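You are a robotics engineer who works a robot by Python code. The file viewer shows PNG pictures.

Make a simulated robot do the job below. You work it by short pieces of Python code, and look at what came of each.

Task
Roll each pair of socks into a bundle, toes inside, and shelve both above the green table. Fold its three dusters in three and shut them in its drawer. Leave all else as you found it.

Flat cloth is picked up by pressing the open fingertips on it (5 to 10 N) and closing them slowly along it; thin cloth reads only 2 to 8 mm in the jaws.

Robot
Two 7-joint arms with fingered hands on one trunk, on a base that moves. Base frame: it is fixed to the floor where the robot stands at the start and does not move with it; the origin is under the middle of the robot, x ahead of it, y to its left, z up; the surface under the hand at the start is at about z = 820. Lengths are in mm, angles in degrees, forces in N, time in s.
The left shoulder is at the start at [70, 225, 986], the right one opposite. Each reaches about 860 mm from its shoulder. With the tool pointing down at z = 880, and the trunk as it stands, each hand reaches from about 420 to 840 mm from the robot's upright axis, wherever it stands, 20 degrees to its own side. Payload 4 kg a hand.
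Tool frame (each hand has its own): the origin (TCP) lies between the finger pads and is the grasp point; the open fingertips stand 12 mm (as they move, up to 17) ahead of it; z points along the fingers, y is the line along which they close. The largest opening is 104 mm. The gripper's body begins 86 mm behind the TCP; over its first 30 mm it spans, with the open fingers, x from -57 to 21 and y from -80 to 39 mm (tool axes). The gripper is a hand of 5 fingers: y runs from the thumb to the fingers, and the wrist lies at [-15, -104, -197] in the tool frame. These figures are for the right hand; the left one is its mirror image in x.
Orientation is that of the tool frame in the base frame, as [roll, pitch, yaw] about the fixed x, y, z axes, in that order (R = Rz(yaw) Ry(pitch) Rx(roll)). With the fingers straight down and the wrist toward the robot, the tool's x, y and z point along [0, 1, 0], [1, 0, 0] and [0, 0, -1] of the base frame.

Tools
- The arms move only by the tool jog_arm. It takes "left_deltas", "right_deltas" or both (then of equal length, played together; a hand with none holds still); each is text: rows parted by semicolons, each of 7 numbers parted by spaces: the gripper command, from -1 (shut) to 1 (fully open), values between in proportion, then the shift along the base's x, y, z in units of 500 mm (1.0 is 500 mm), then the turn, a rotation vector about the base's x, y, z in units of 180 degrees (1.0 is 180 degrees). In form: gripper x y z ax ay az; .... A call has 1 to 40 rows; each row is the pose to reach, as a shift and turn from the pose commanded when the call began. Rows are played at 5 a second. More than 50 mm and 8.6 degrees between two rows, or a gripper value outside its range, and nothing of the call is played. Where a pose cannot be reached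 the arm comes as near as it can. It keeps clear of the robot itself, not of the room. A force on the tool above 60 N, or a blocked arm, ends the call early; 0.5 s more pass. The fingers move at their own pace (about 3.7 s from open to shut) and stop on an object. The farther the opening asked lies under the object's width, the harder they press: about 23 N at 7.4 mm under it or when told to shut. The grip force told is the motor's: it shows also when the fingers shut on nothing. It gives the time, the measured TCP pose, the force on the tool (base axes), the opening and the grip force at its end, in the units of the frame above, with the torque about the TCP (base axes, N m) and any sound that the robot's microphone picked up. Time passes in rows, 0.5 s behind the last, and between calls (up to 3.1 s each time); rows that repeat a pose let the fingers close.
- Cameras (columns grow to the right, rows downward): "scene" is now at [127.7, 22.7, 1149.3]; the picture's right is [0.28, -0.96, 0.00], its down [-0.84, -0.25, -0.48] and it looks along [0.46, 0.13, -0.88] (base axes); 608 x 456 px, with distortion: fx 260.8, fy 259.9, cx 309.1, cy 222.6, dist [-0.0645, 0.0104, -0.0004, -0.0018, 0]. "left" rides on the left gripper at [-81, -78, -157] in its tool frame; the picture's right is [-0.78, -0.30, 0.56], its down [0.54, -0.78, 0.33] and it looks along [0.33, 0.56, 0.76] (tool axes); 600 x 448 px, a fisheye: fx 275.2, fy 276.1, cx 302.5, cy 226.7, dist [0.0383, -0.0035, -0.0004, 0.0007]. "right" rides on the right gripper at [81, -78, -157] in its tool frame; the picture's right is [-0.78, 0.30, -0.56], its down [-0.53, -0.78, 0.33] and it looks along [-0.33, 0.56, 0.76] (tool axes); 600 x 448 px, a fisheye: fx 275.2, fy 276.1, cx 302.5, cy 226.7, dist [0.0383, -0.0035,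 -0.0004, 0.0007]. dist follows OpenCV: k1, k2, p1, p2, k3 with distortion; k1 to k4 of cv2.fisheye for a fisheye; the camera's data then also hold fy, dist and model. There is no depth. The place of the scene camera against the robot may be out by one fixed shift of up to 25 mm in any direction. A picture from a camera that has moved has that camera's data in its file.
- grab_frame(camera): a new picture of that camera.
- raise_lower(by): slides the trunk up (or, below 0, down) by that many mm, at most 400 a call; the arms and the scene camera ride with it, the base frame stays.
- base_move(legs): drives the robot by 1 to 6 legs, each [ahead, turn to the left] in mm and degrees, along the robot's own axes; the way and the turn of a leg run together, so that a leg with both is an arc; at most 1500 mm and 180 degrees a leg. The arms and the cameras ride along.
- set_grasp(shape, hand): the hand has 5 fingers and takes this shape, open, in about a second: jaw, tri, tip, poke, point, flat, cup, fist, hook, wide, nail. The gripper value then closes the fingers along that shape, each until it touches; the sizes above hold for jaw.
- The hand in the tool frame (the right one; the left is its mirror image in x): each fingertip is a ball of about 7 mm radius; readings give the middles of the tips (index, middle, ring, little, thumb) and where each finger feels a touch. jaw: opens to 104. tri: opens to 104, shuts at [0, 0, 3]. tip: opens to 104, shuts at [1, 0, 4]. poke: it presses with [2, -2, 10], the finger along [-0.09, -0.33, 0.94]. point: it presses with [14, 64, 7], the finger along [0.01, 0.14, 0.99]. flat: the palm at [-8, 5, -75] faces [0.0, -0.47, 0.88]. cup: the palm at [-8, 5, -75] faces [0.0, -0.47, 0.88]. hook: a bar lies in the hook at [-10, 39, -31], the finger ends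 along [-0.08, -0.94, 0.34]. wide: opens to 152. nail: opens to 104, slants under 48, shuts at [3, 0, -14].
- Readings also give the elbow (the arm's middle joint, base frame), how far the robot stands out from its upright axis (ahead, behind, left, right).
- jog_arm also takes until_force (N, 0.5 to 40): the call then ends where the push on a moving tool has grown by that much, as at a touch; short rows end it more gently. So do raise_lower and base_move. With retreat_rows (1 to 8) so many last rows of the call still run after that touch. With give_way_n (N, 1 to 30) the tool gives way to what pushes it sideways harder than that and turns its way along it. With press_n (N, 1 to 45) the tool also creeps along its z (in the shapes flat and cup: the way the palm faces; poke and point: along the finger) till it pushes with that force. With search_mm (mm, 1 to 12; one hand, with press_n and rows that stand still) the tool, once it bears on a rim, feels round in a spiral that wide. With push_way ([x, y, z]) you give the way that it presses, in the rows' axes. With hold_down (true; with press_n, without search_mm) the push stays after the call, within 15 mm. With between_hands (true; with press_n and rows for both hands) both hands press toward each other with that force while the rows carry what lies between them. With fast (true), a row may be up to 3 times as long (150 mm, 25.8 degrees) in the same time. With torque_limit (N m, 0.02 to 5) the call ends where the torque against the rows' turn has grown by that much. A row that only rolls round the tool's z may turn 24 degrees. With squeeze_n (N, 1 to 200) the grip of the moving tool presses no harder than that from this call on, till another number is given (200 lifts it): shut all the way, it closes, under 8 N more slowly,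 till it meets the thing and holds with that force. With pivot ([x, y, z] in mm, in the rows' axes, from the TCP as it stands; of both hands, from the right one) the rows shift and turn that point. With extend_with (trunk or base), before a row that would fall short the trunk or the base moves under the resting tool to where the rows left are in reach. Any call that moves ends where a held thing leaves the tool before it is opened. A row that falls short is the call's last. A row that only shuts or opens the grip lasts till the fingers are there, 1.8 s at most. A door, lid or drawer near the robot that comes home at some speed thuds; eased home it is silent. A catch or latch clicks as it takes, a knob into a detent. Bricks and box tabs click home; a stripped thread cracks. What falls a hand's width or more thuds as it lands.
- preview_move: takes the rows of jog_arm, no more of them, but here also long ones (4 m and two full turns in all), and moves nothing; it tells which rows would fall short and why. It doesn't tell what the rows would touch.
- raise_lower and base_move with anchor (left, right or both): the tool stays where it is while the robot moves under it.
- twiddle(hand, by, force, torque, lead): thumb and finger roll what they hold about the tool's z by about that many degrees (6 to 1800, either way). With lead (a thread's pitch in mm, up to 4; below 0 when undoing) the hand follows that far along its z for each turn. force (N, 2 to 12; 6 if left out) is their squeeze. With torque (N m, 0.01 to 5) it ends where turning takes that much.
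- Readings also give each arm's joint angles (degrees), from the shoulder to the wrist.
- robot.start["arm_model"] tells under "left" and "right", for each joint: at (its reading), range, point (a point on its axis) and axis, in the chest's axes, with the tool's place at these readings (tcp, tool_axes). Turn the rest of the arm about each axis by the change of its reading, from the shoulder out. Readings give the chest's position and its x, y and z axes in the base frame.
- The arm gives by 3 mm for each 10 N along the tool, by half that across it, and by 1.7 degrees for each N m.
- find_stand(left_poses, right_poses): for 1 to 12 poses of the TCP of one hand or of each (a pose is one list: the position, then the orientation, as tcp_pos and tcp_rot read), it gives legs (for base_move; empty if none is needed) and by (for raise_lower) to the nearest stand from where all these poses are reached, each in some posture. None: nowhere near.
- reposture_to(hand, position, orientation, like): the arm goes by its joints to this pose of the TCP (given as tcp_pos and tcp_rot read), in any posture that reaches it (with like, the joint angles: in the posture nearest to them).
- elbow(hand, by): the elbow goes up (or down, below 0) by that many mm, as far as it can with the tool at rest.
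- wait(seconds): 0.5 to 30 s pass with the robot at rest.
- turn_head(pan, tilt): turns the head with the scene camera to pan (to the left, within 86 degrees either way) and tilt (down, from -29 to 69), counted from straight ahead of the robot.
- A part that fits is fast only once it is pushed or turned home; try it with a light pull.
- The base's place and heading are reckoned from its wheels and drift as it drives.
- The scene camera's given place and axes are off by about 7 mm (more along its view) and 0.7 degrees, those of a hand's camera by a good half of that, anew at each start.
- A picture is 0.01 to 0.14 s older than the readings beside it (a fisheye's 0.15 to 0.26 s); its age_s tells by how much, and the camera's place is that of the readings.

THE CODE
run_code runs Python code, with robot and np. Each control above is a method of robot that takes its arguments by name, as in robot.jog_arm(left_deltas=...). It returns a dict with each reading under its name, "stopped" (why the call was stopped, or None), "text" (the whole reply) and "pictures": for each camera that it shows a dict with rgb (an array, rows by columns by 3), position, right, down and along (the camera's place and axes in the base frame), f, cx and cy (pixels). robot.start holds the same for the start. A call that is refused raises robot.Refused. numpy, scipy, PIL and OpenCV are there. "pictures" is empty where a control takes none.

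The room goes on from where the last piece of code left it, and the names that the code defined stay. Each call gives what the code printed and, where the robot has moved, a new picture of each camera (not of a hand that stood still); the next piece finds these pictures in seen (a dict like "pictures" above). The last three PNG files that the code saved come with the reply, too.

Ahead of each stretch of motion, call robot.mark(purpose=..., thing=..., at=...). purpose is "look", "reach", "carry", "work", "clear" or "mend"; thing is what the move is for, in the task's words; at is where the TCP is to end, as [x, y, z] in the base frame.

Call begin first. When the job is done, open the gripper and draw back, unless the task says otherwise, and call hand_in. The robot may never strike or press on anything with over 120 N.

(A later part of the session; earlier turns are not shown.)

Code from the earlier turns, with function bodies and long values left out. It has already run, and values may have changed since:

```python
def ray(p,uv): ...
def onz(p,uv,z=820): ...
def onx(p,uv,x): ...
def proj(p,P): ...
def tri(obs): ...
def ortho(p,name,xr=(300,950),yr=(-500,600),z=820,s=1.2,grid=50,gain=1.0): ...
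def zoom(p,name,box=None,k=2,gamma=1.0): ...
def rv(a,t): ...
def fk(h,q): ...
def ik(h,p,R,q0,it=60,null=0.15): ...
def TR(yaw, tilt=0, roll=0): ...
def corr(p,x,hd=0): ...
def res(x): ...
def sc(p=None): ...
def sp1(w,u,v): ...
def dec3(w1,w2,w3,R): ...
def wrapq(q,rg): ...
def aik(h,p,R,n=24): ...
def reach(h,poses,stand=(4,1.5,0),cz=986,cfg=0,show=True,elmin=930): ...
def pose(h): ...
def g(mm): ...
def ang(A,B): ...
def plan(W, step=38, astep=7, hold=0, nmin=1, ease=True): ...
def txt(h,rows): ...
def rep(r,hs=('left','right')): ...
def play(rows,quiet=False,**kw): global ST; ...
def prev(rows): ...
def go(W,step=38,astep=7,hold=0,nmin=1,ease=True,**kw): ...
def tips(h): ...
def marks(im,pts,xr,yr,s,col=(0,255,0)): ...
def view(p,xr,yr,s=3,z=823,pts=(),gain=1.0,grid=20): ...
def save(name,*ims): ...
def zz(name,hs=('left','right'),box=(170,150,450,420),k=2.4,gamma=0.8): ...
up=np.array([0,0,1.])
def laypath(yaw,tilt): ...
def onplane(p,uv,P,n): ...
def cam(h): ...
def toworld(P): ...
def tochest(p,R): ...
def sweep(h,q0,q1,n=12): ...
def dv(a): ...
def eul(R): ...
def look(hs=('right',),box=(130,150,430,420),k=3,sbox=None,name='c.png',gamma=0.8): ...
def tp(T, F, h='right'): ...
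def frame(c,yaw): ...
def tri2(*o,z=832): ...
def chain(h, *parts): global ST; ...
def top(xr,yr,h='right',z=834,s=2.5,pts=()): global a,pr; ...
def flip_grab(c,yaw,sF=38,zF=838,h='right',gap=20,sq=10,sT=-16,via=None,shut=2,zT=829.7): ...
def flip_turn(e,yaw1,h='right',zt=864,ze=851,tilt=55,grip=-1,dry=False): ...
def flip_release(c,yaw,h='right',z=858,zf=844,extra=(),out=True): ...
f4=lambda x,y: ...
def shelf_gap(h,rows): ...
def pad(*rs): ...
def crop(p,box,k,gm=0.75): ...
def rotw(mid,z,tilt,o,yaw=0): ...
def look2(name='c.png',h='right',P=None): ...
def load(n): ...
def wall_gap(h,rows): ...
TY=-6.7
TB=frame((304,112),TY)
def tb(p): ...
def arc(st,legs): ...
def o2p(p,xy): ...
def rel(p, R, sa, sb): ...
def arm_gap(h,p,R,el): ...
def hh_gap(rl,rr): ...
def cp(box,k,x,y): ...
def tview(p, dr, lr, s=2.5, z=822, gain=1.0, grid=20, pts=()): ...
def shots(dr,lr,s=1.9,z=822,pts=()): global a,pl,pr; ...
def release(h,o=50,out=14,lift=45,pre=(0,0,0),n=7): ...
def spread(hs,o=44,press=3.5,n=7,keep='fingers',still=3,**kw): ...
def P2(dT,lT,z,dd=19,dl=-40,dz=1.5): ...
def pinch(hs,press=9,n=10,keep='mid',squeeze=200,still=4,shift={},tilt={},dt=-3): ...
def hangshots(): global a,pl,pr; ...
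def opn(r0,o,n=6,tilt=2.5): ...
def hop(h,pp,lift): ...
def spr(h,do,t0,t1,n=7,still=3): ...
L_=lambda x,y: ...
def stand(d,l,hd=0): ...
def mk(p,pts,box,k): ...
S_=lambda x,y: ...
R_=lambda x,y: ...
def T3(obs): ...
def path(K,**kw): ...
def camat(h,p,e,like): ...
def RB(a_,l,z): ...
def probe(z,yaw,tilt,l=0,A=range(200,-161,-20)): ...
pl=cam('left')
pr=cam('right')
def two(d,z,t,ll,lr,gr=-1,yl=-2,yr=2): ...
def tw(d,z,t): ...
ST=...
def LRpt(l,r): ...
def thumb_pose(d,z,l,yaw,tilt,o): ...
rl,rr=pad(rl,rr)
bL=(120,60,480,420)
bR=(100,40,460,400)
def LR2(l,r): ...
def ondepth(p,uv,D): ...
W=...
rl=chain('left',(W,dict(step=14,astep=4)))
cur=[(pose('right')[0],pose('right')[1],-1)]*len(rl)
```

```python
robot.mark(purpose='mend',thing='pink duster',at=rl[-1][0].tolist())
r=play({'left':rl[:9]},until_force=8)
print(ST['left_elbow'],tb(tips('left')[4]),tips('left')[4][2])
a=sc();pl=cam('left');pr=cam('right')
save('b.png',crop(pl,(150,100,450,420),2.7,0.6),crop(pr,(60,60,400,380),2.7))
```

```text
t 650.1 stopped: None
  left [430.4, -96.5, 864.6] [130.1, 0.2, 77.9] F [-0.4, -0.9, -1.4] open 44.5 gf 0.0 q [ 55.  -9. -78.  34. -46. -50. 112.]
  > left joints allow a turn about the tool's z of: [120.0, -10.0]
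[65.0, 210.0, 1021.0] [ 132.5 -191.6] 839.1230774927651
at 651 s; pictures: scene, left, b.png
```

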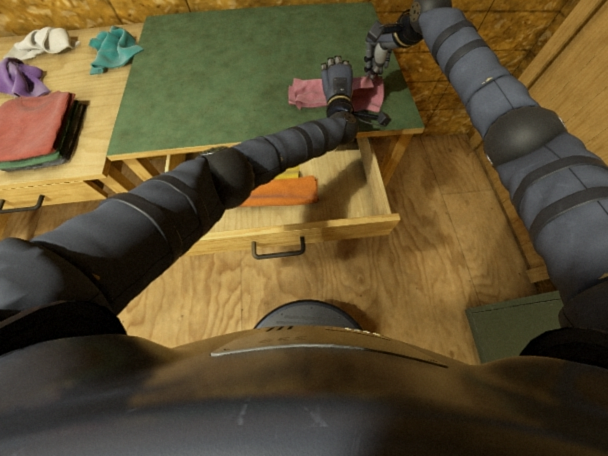

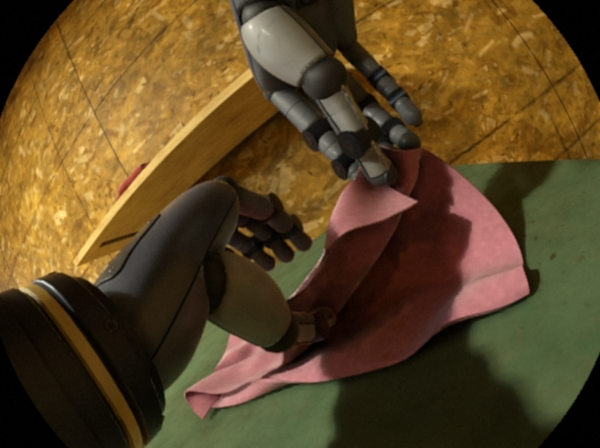

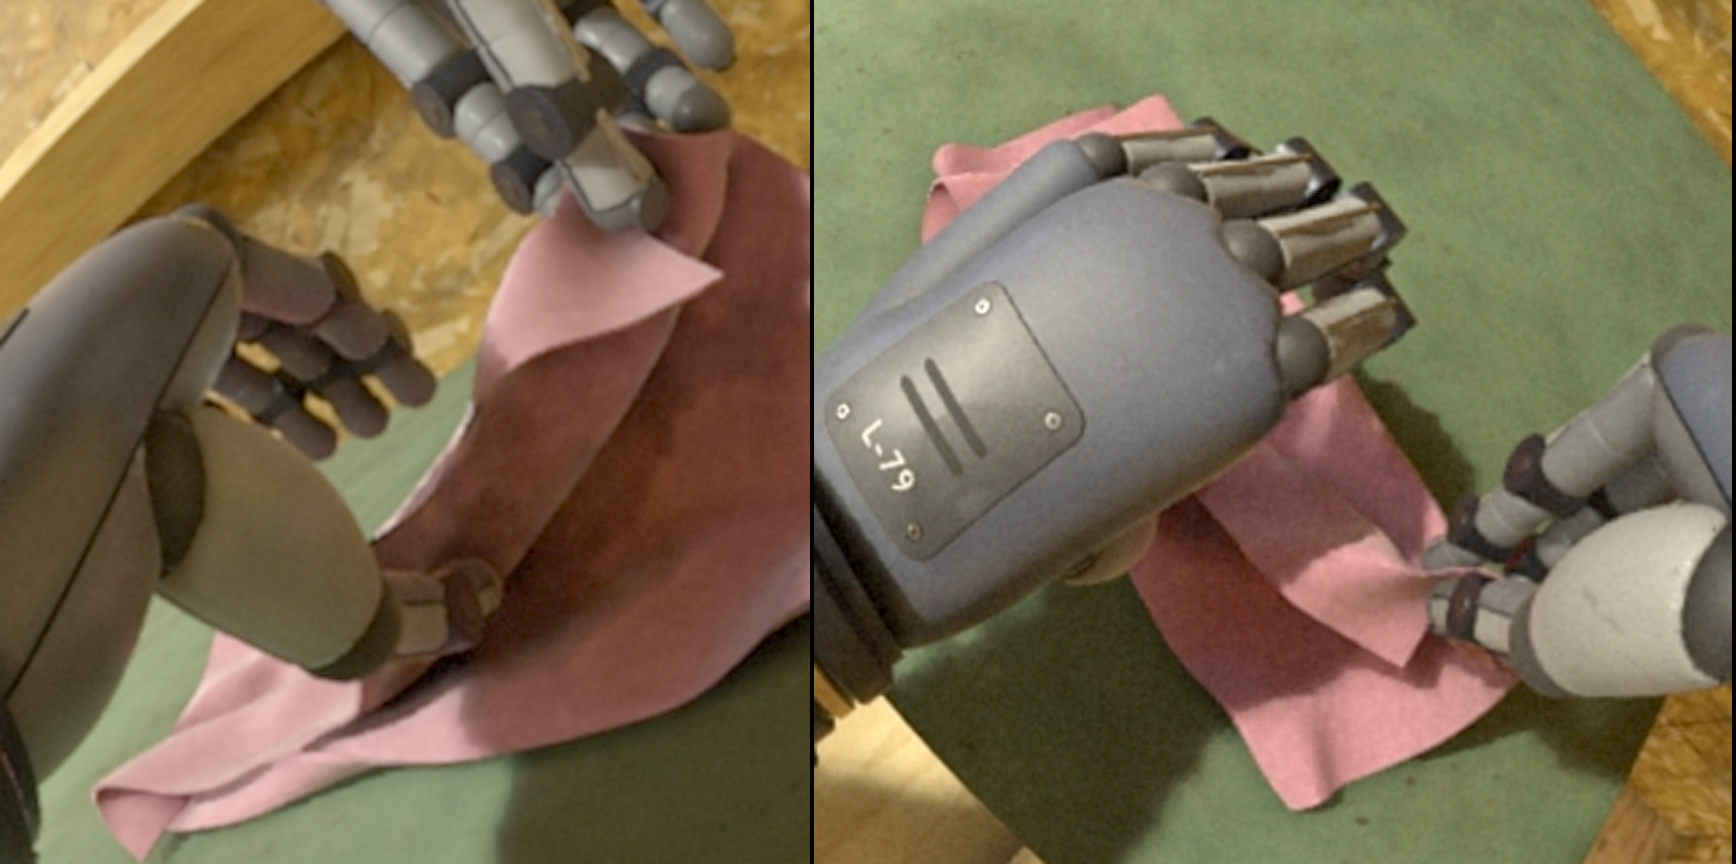

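```python
save('a.png',crop(pl,(175,230,385,430),7,0.5))
zoom(a,'c.png',(275,40,405,140),9,0.8)
save('b.png',crop(pr,(90,80,230,200),6,0.8),crop(pr,(170,200,330,340),6,0.7))
```

```text
at 651 s; pictures: a.png, c.png, b.png
```

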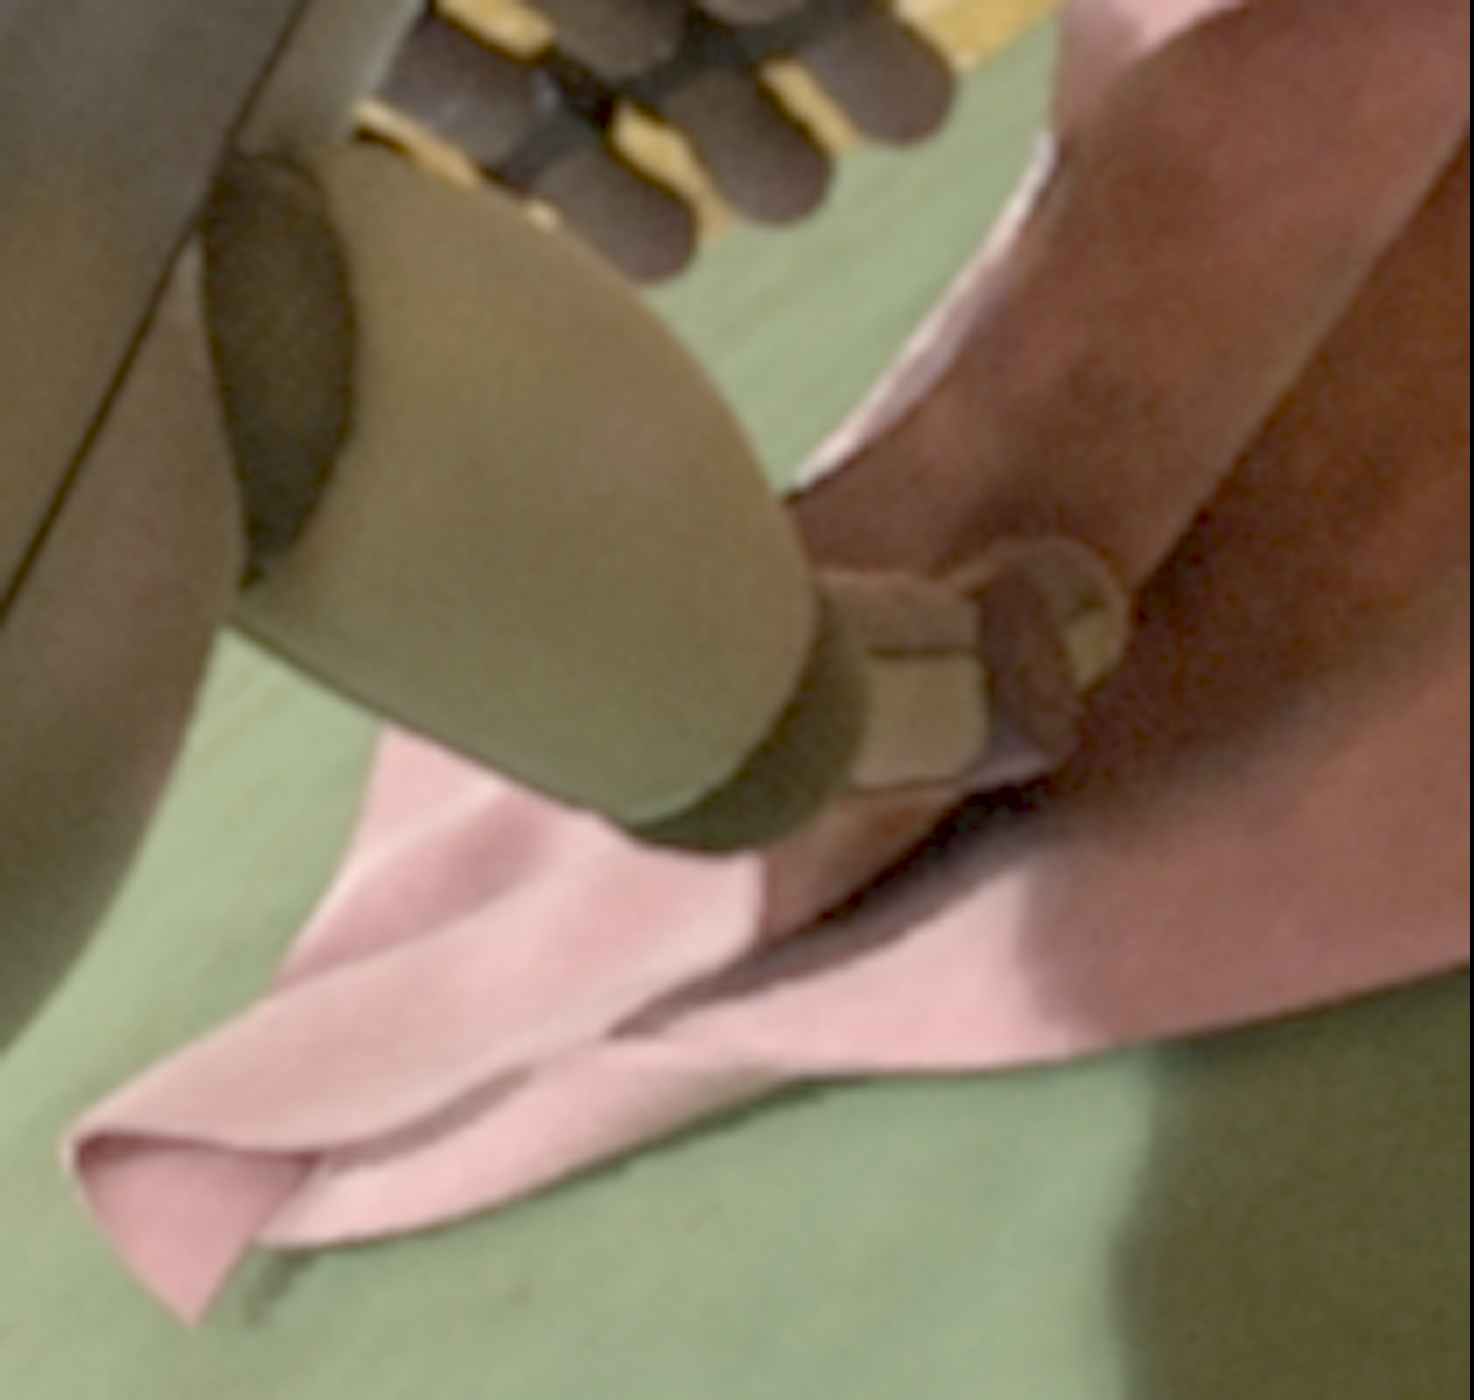

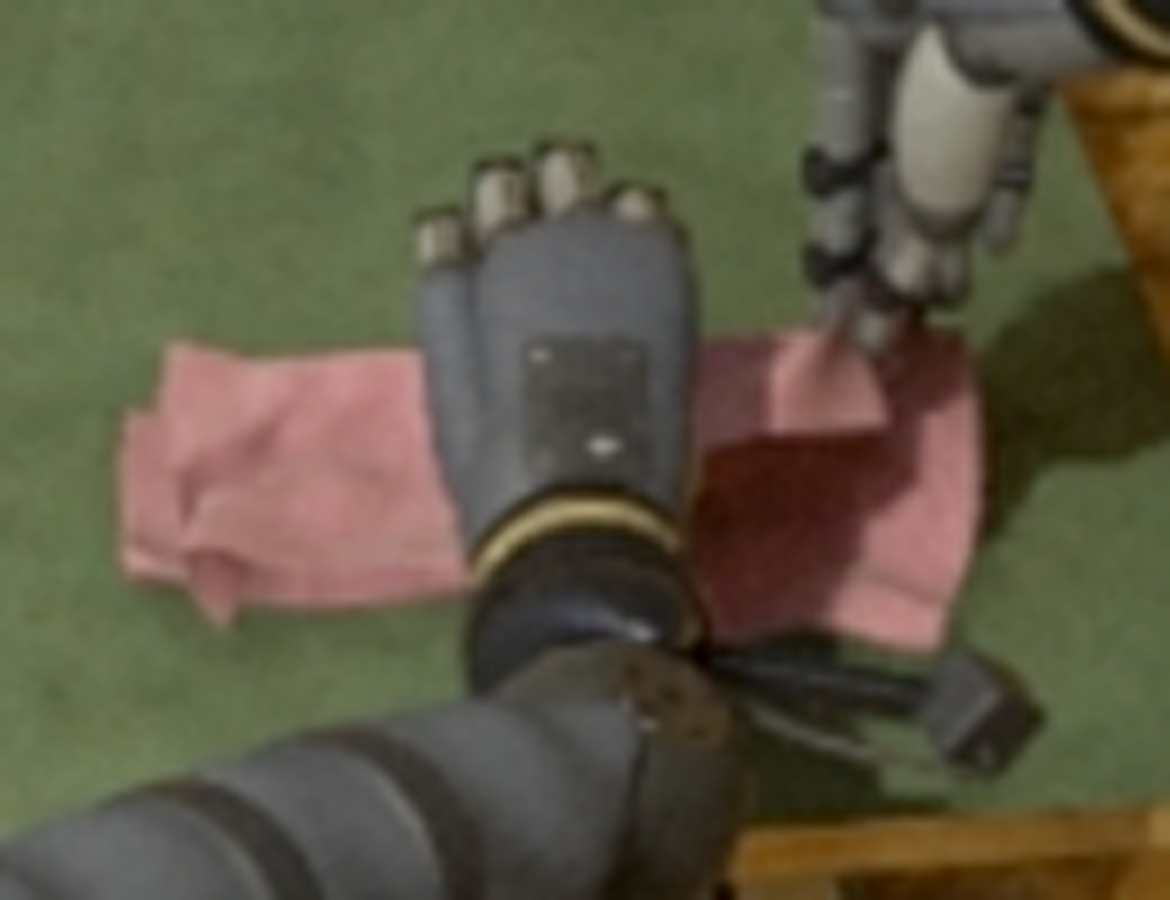

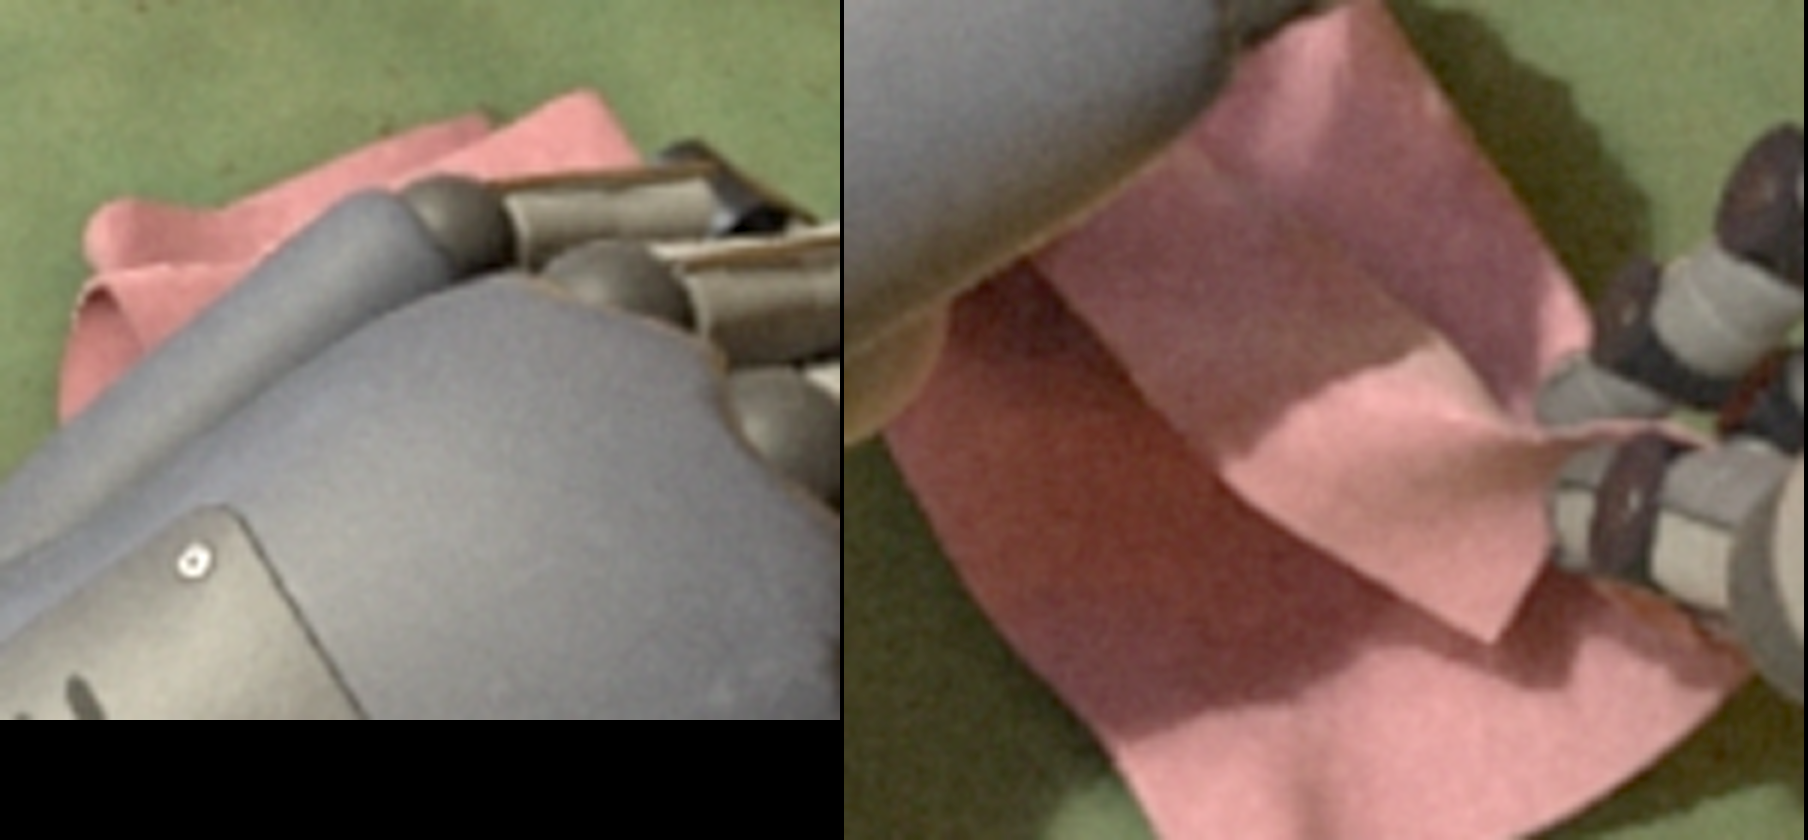

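```python
W=[thumb_pose(138,841.5,-168,3,-50,40),thumb_pose(143,841.5,-125,10,-50,32)]
rl=chain('left',(W,dict(step=14,astep=4)))
robot.mark(purpose='mend',thing='pink duster',at=rl[-1][0].tolist())
r=play({'left':rl})
print(ST['left_elbow'],tb(tips('left')[4]),tips('left')[4][2])
a=sc();pl=cam('left');pr=cam('right')
save('b.png',crop(pl,(170,170,420,420),3.6,0.55),crop(pr,(60,40,400,380),2.6))
```

```text
t 652.9 stopped: None
  left [444.1, -28.7, 860.7] [130.0, -0.1, 93.5] F [1.8, -0.7, -0.6] open 31.9 gf 0.1 q [ 56.  -8. -81.  34. -37. -65. 111.]
  > left joints allow a turn about the tool's z of: [100.0, -10.0]
[70.0, 216.0, 1024.0] [ 143.1 -126.9] 840.4089838774642
at 653 s; pictures: scene, left, b.png
```

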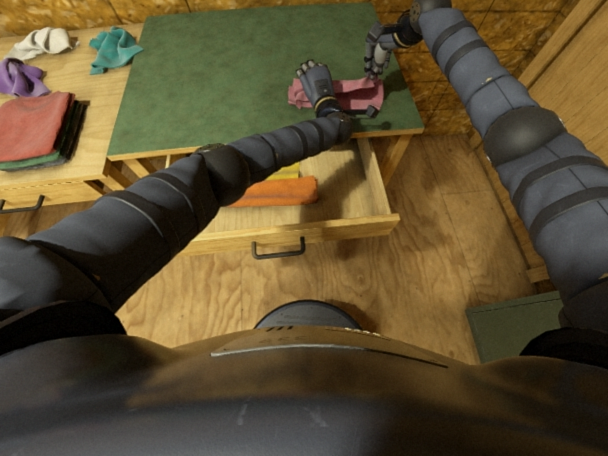

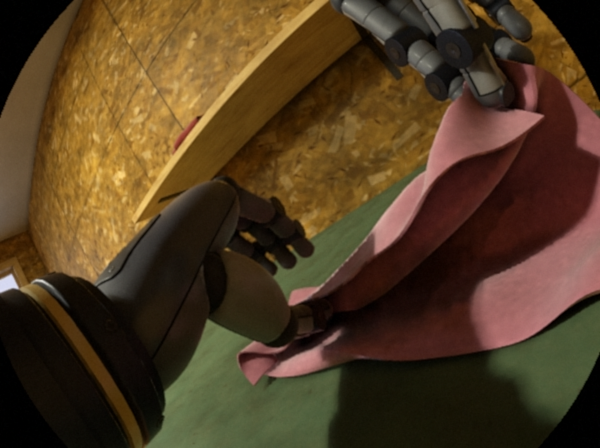

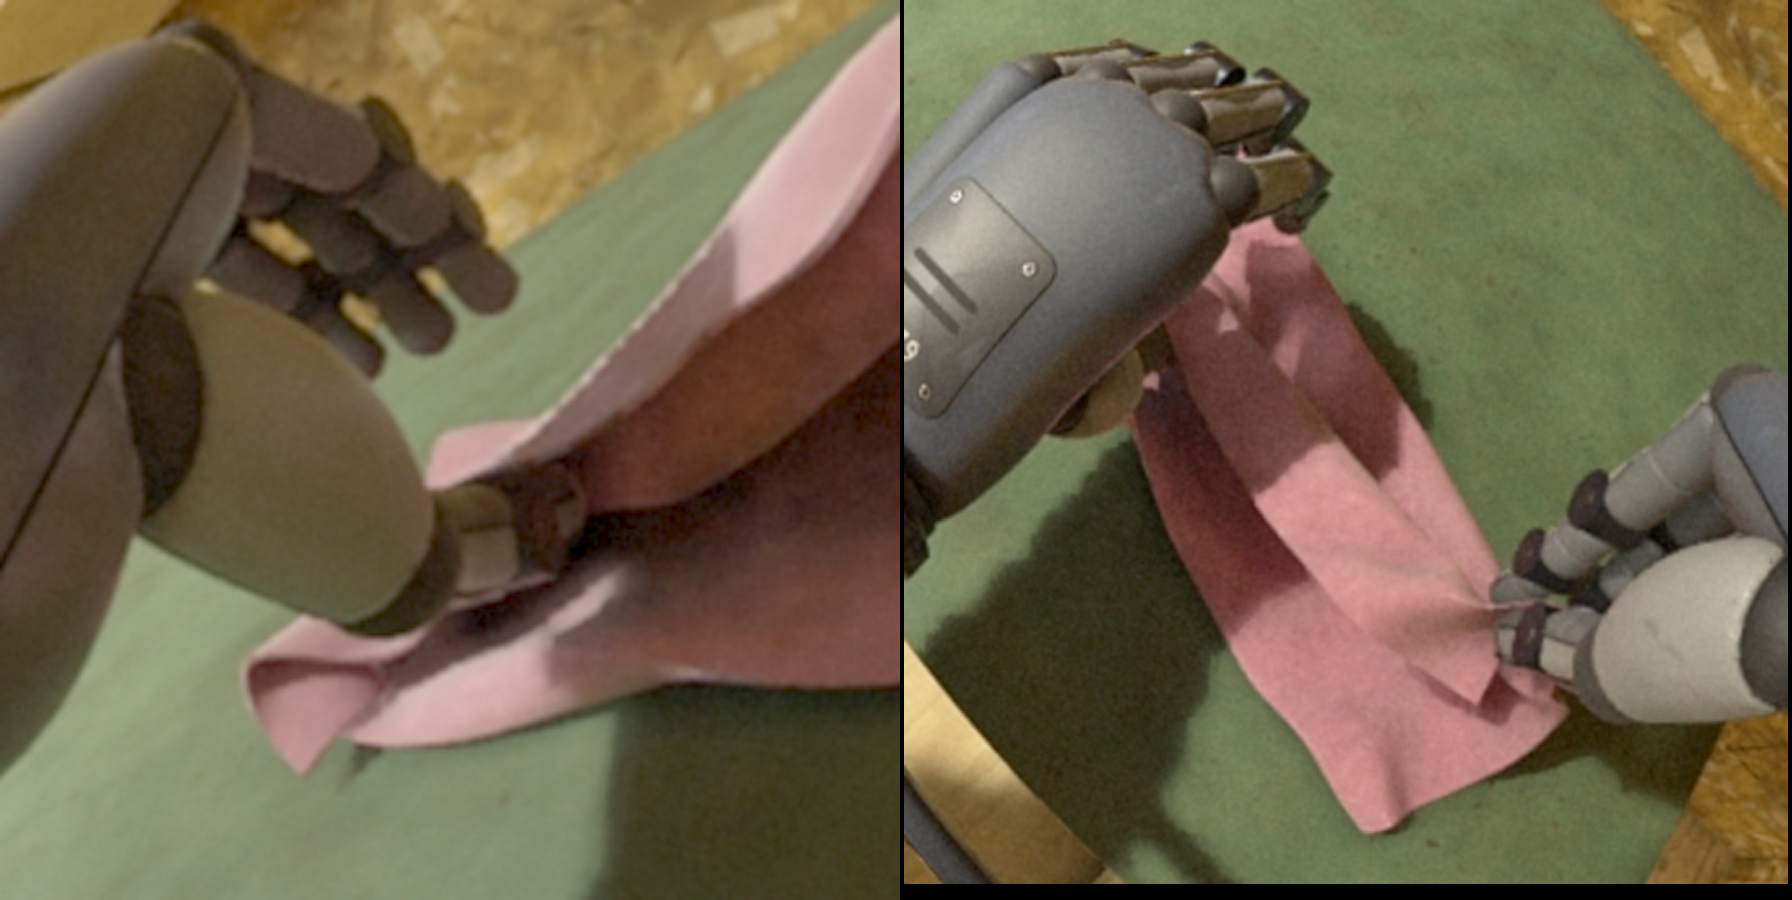

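```python
save('a.png',tview(pr,(70,230),(-300,-40),4,850,gain=1.5,grid=10,pts=tips('left')[[4]]))
for xy in [(303,775),(245,670),(380,672),(435,440),(350,740),(520,465),(600,425),(700,345)]:
    uv=cp((170,170,420,420),3.6,*xy);print(xy,[(tb(onz(pl,np.array([uv]),z)[0]).tolist(),z) for z in (826,833,840,850)])
zoom(a,'c.png',(275,40,405,140),9,0.8)
```

```text
(303, 775) [([95.1, -79.8], 826), ([86.4, -94.0], 833), ([77.7, -108.3], 840), ([65.3, -128.7], 850)]
(245, 670) [([141.7, -17.4], 826), ([128.7, -37.5], 833), ([115.7, -57.5], 840), ([97.2, -86.1], 850)]
(380, 672) [([123.4, -82.6], 826), ([112.1, -96.6], 833), ([100.8, -110.7], 840), ([84.7, -130.7], 850)]
(435, 440) [([253.4, -23.3], 826), ([230.1, -42.8], 833), ([206.8, -62.3], 840), ([173.5, -90.2], 850)]
(350, 740) [([102.9, -87.8], 826), ([93.5, -101.3], 833), ([84.1, -114.9], 840), ([70.7, -134.2], 850)]
(520, 465) [([198.8, -86.4], 826), ([180.5, -100.0], 833), ([162.3, -113.7], 840), ([136.2, -133.2], 850)]
(600, 425) [([200.2, -112.1], 826), ([181.8, -123.4], 833), ([163.4, -134.7], 840), ([137.2, -150.8], 850)]
(700, 345) [([219.5, -137.6], 826), ([199.3, -146.5], 833), ([179.1, -155.5], 840), ([150.3, -168.2], 850)]
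at 653 s; pictures: a.png, c.png
```

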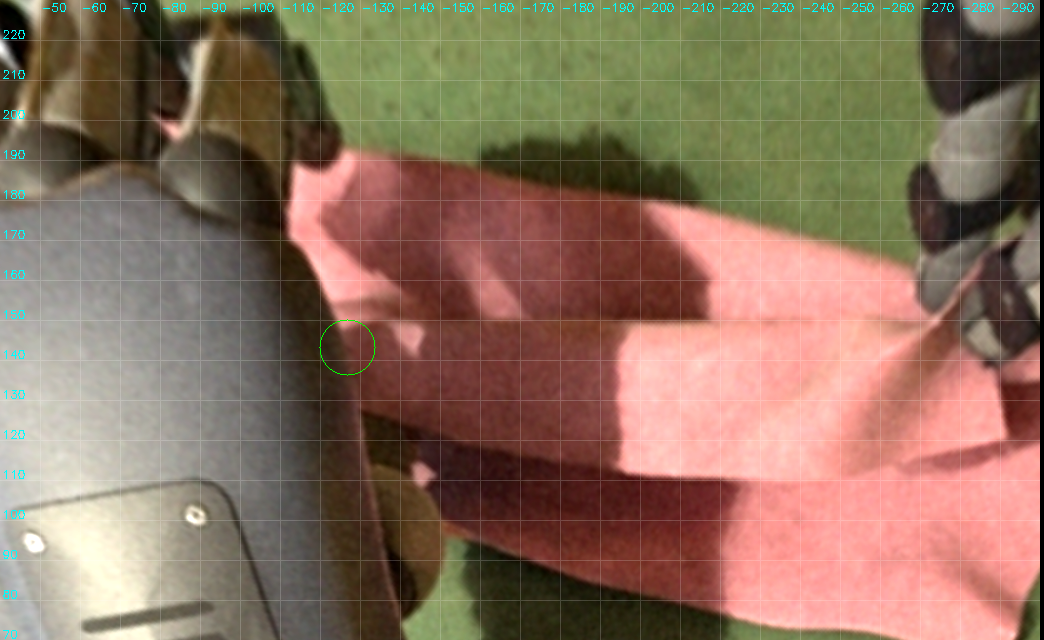

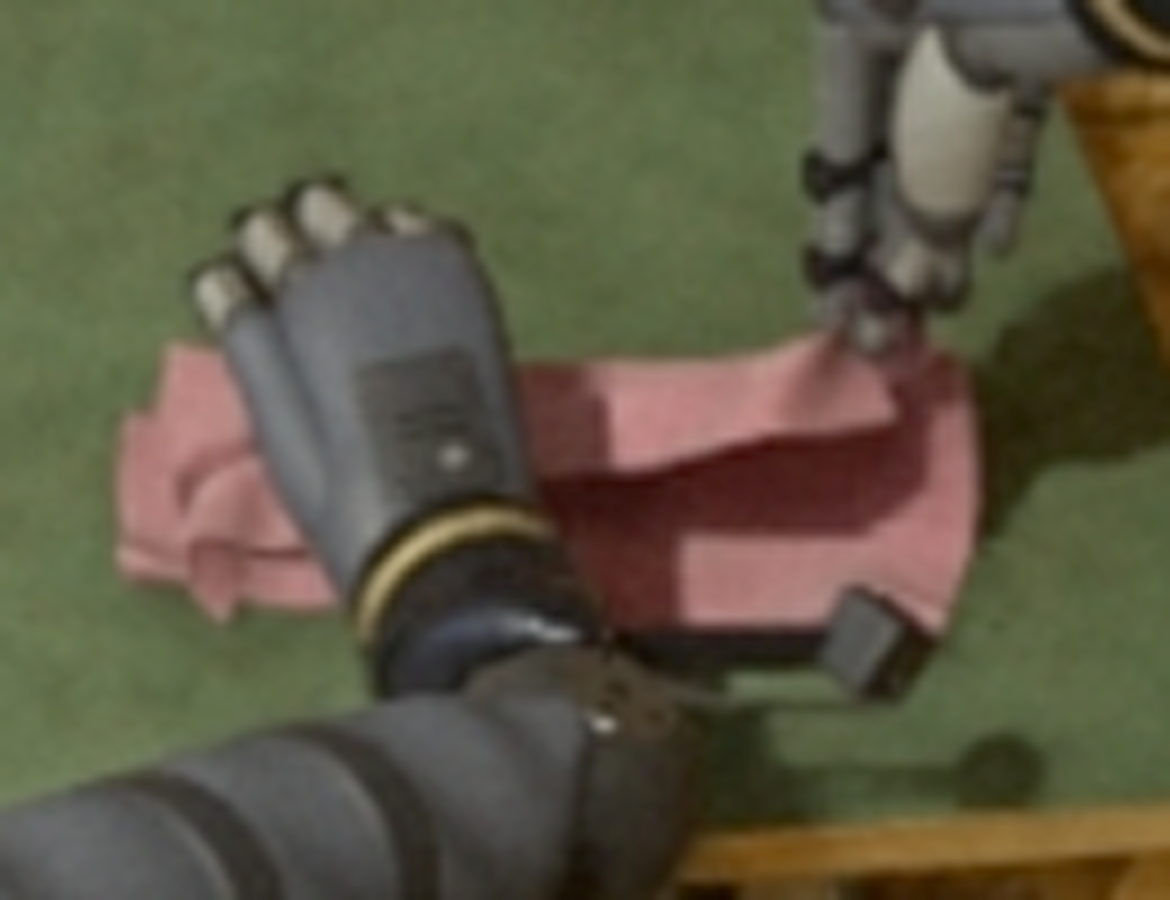

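```python
W=[thumb_pose(146,842,-98,11,-50,27),thumb_pose(147,842,-72,10,-50,24)]
rl=chain('left',(W,dict(step=13,astep=4)))
robot.mark(purpose='mend',thing='pink duster',at=rl[-1][0].tolist())
r=play({'left':rl})
print(ST['left_elbow'],tb(tips('left')[4]),tips('left')[4][2])
a=sc();pl=cam('left');pr=cam('right')
save('b.png',crop(pl,(190,170,420,400),4,0.5),crop(pr,(60,20,400,360),2.7))
save('a.png',tview(pr,(70,230),(-300,-20),4,850,gain=1.5,grid=10,pts=tips('left')[[4]]))
zoom(a,'c.png',(265,40,395,140),9,0.8)
```

```text
t 654.7 stopped: None
  left [453.2, 24.8, 858.0] [130.1, -0.2, 93.0] F [1.2, 1.5, -0.7] open 25.5 gf 0.1 q [ 54.   4. -80.  49. -37. -66. 108.]
  > left joints allow a turn about the tool's z of: [100.0, -30.0]
[88.0, 281.0, 1010.0] [148.  -70.9] 840.2821831638281
at 655 s; pictures: scene, left, b.png, a.png, c.png
```

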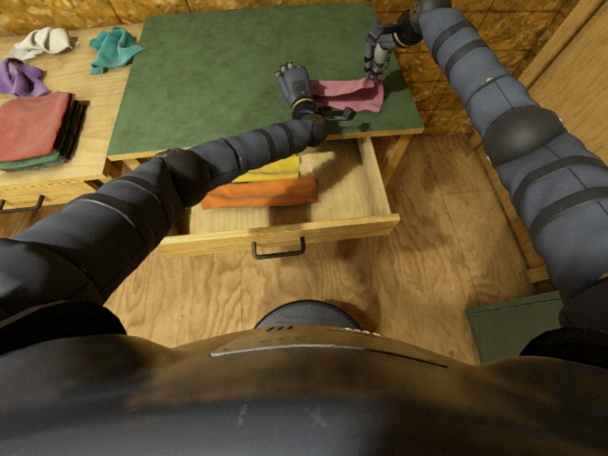

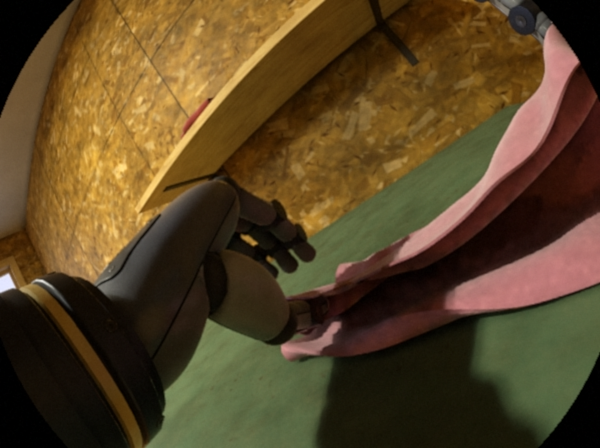

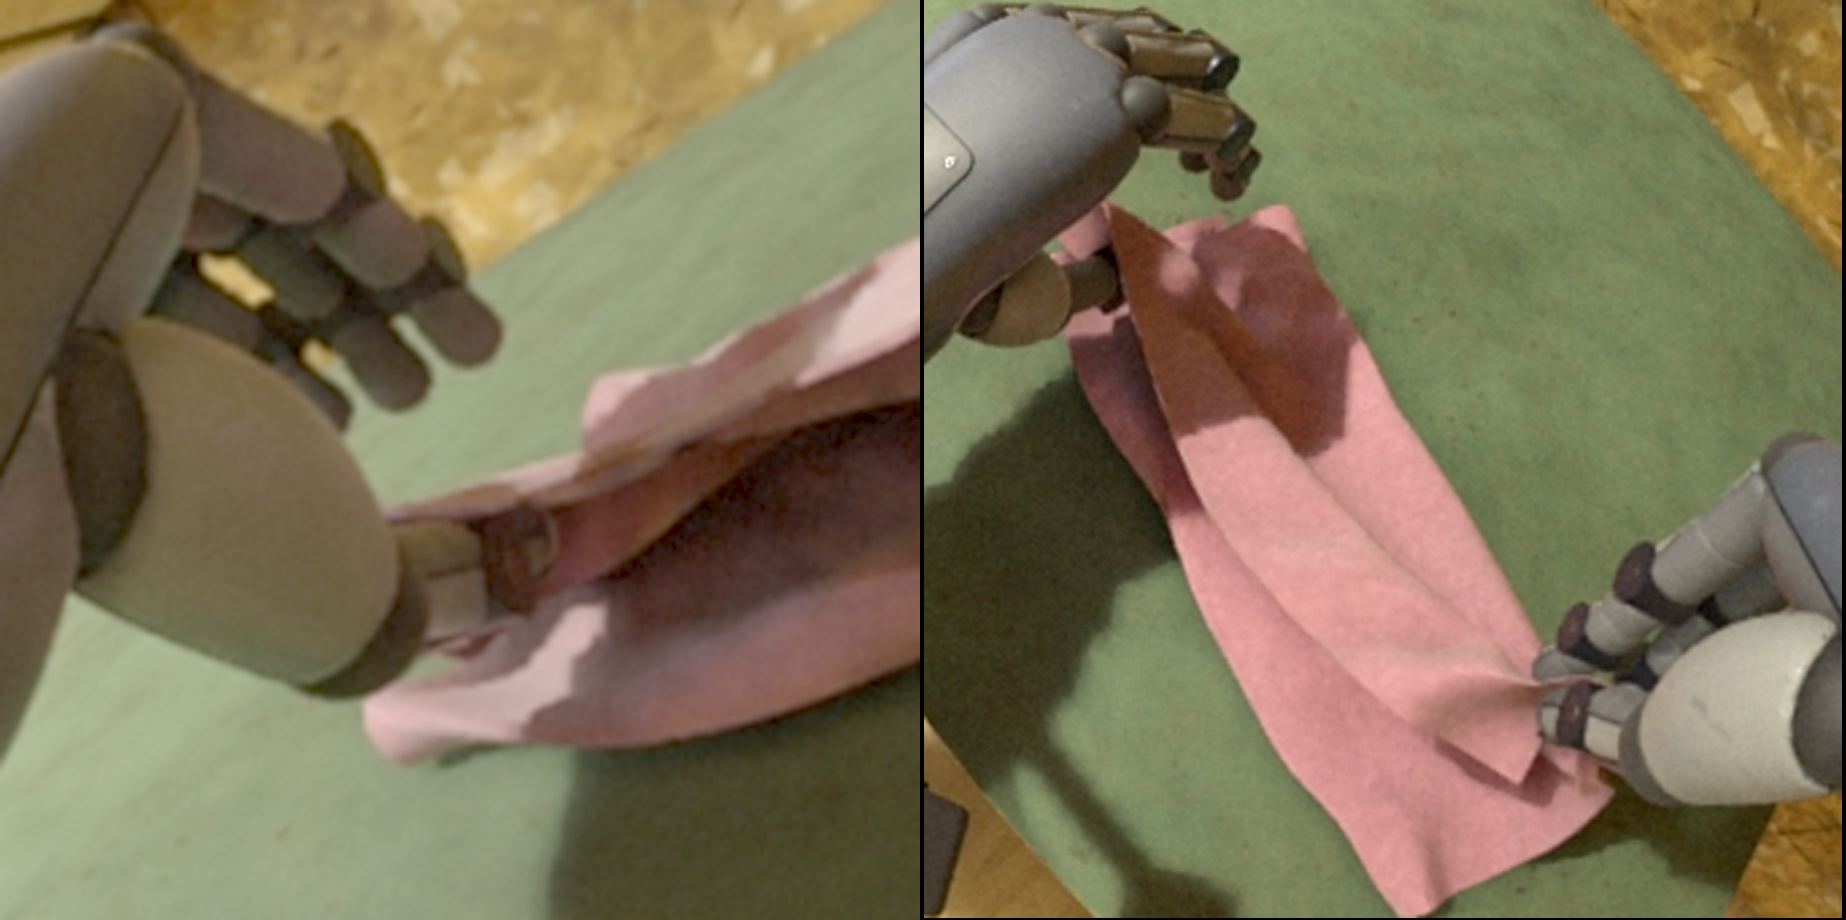

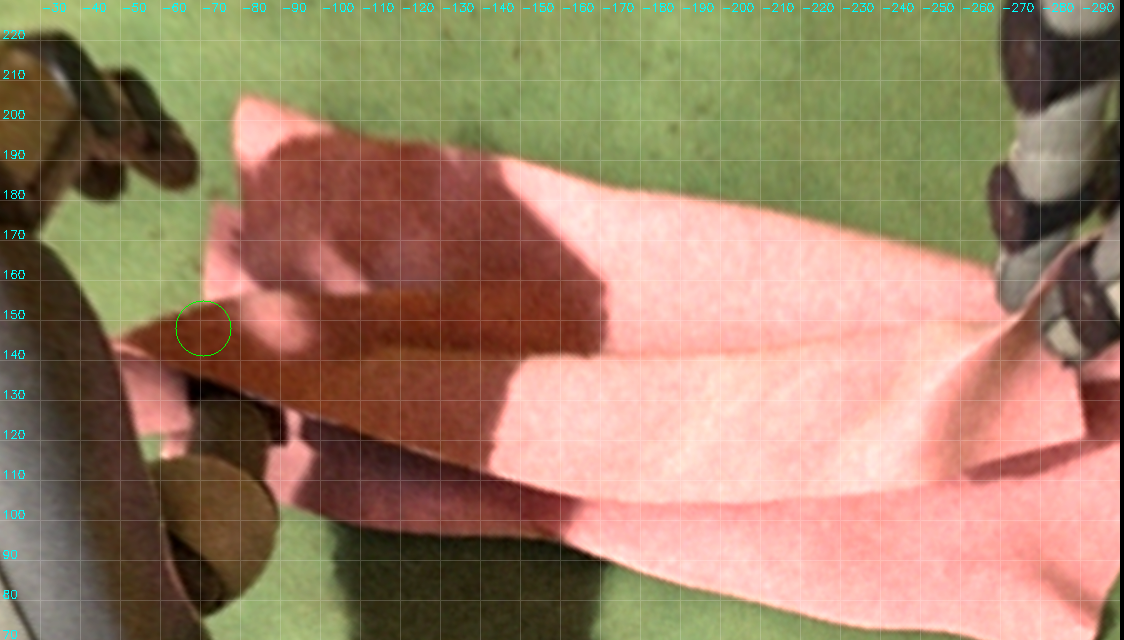

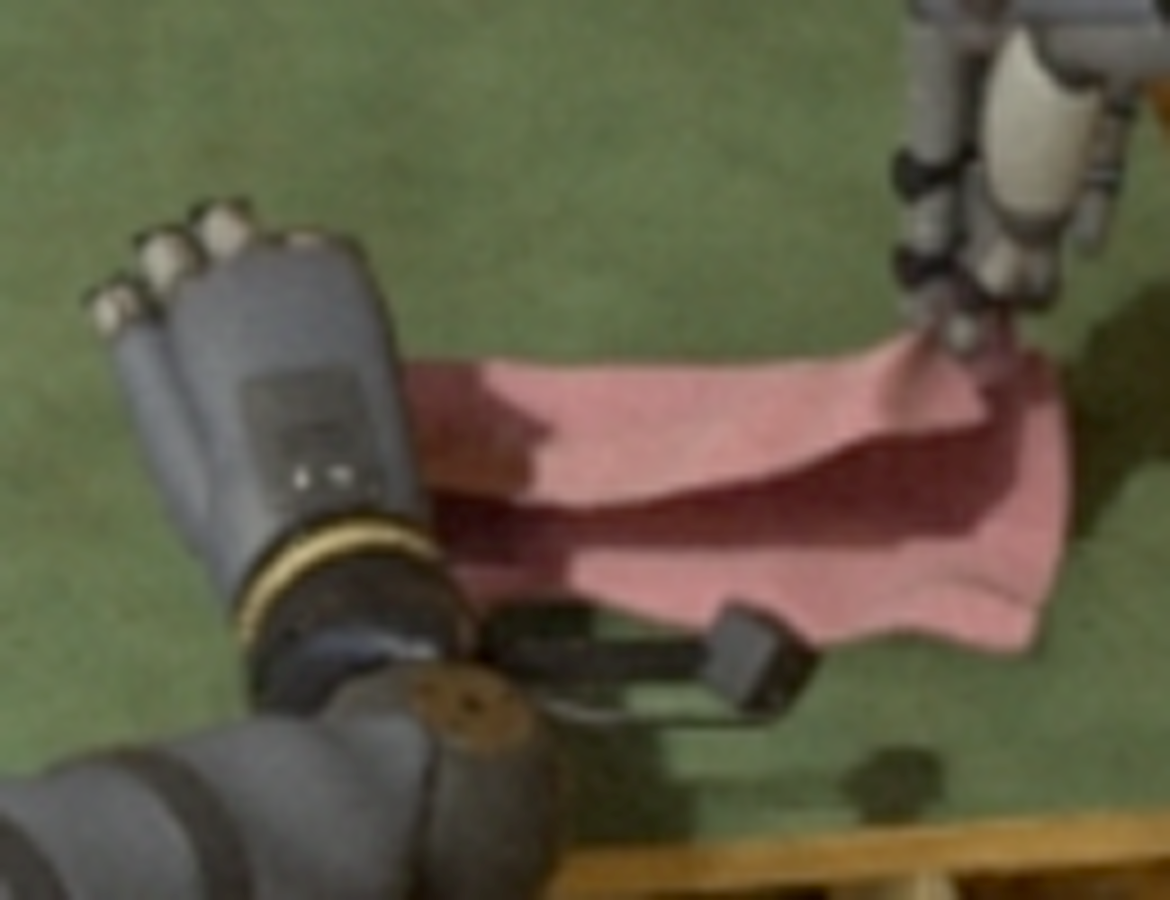

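```python
rl=[thumb_pose(149,841.5,-66,9,-50,20),thumb_pose(151,841,-61,8,-50,15),thumb_pose(152,841,-59,8,-50,10),thumb_pose(152,841,-59,8,-50,5),thumb_pose(152,841,-59,8,-50,0),thumb_pose(152,841,-59,8,-50,0),thumb_pose(152,841,-59,8,-50,0),thumb_pose(152,841,-59,8,-50,0)]
rl=[(p,R,-1 if i>=4 else gg) for i,(p,R,gg) in enumerate(rl)]
p0,R0,_=rl[-1]
for k in (0.15,0.4,0.7,0.92,1): rl.append((p0+k*(up*45-dv(TY)*14-dv(TY+90)*0),TR(TY+8-10*k,-50+12*k),-1))
robot.mark(purpose='mend',thing='pink duster',at=rl[-1][0].tolist())
r=play({'left':rl})
print(ST['left_elbow'],tb(tips('left')[4]),tips('left')[4][2])
a=sc();pl=cam('left');pr=cam('right')
save('b.png',crop(pl,(190,170,450,430),3.5,0.5),crop(pr,(60,20,400,360),2.7))
zoom(a,'c.png',(265,30,395,130),9,0.8)
```

```text
t 658.1 stopped: None
  left [436.1, 36.9, 892.5] [142.2, 0.2, 81.4] F [1.8, -0.3, -0.7] open 0.4 gf 23.0 q [ 57.  19. -77.  73. -17. -60.  90.]
  > left joints allow a turn about the tool's z of: [150.0, -90.0]
[113.0, 363.0, 1033.0] [137.8 -59.3] 888.1446081071738
at 658 s; pictures: scene, left, b.png, c.png
```

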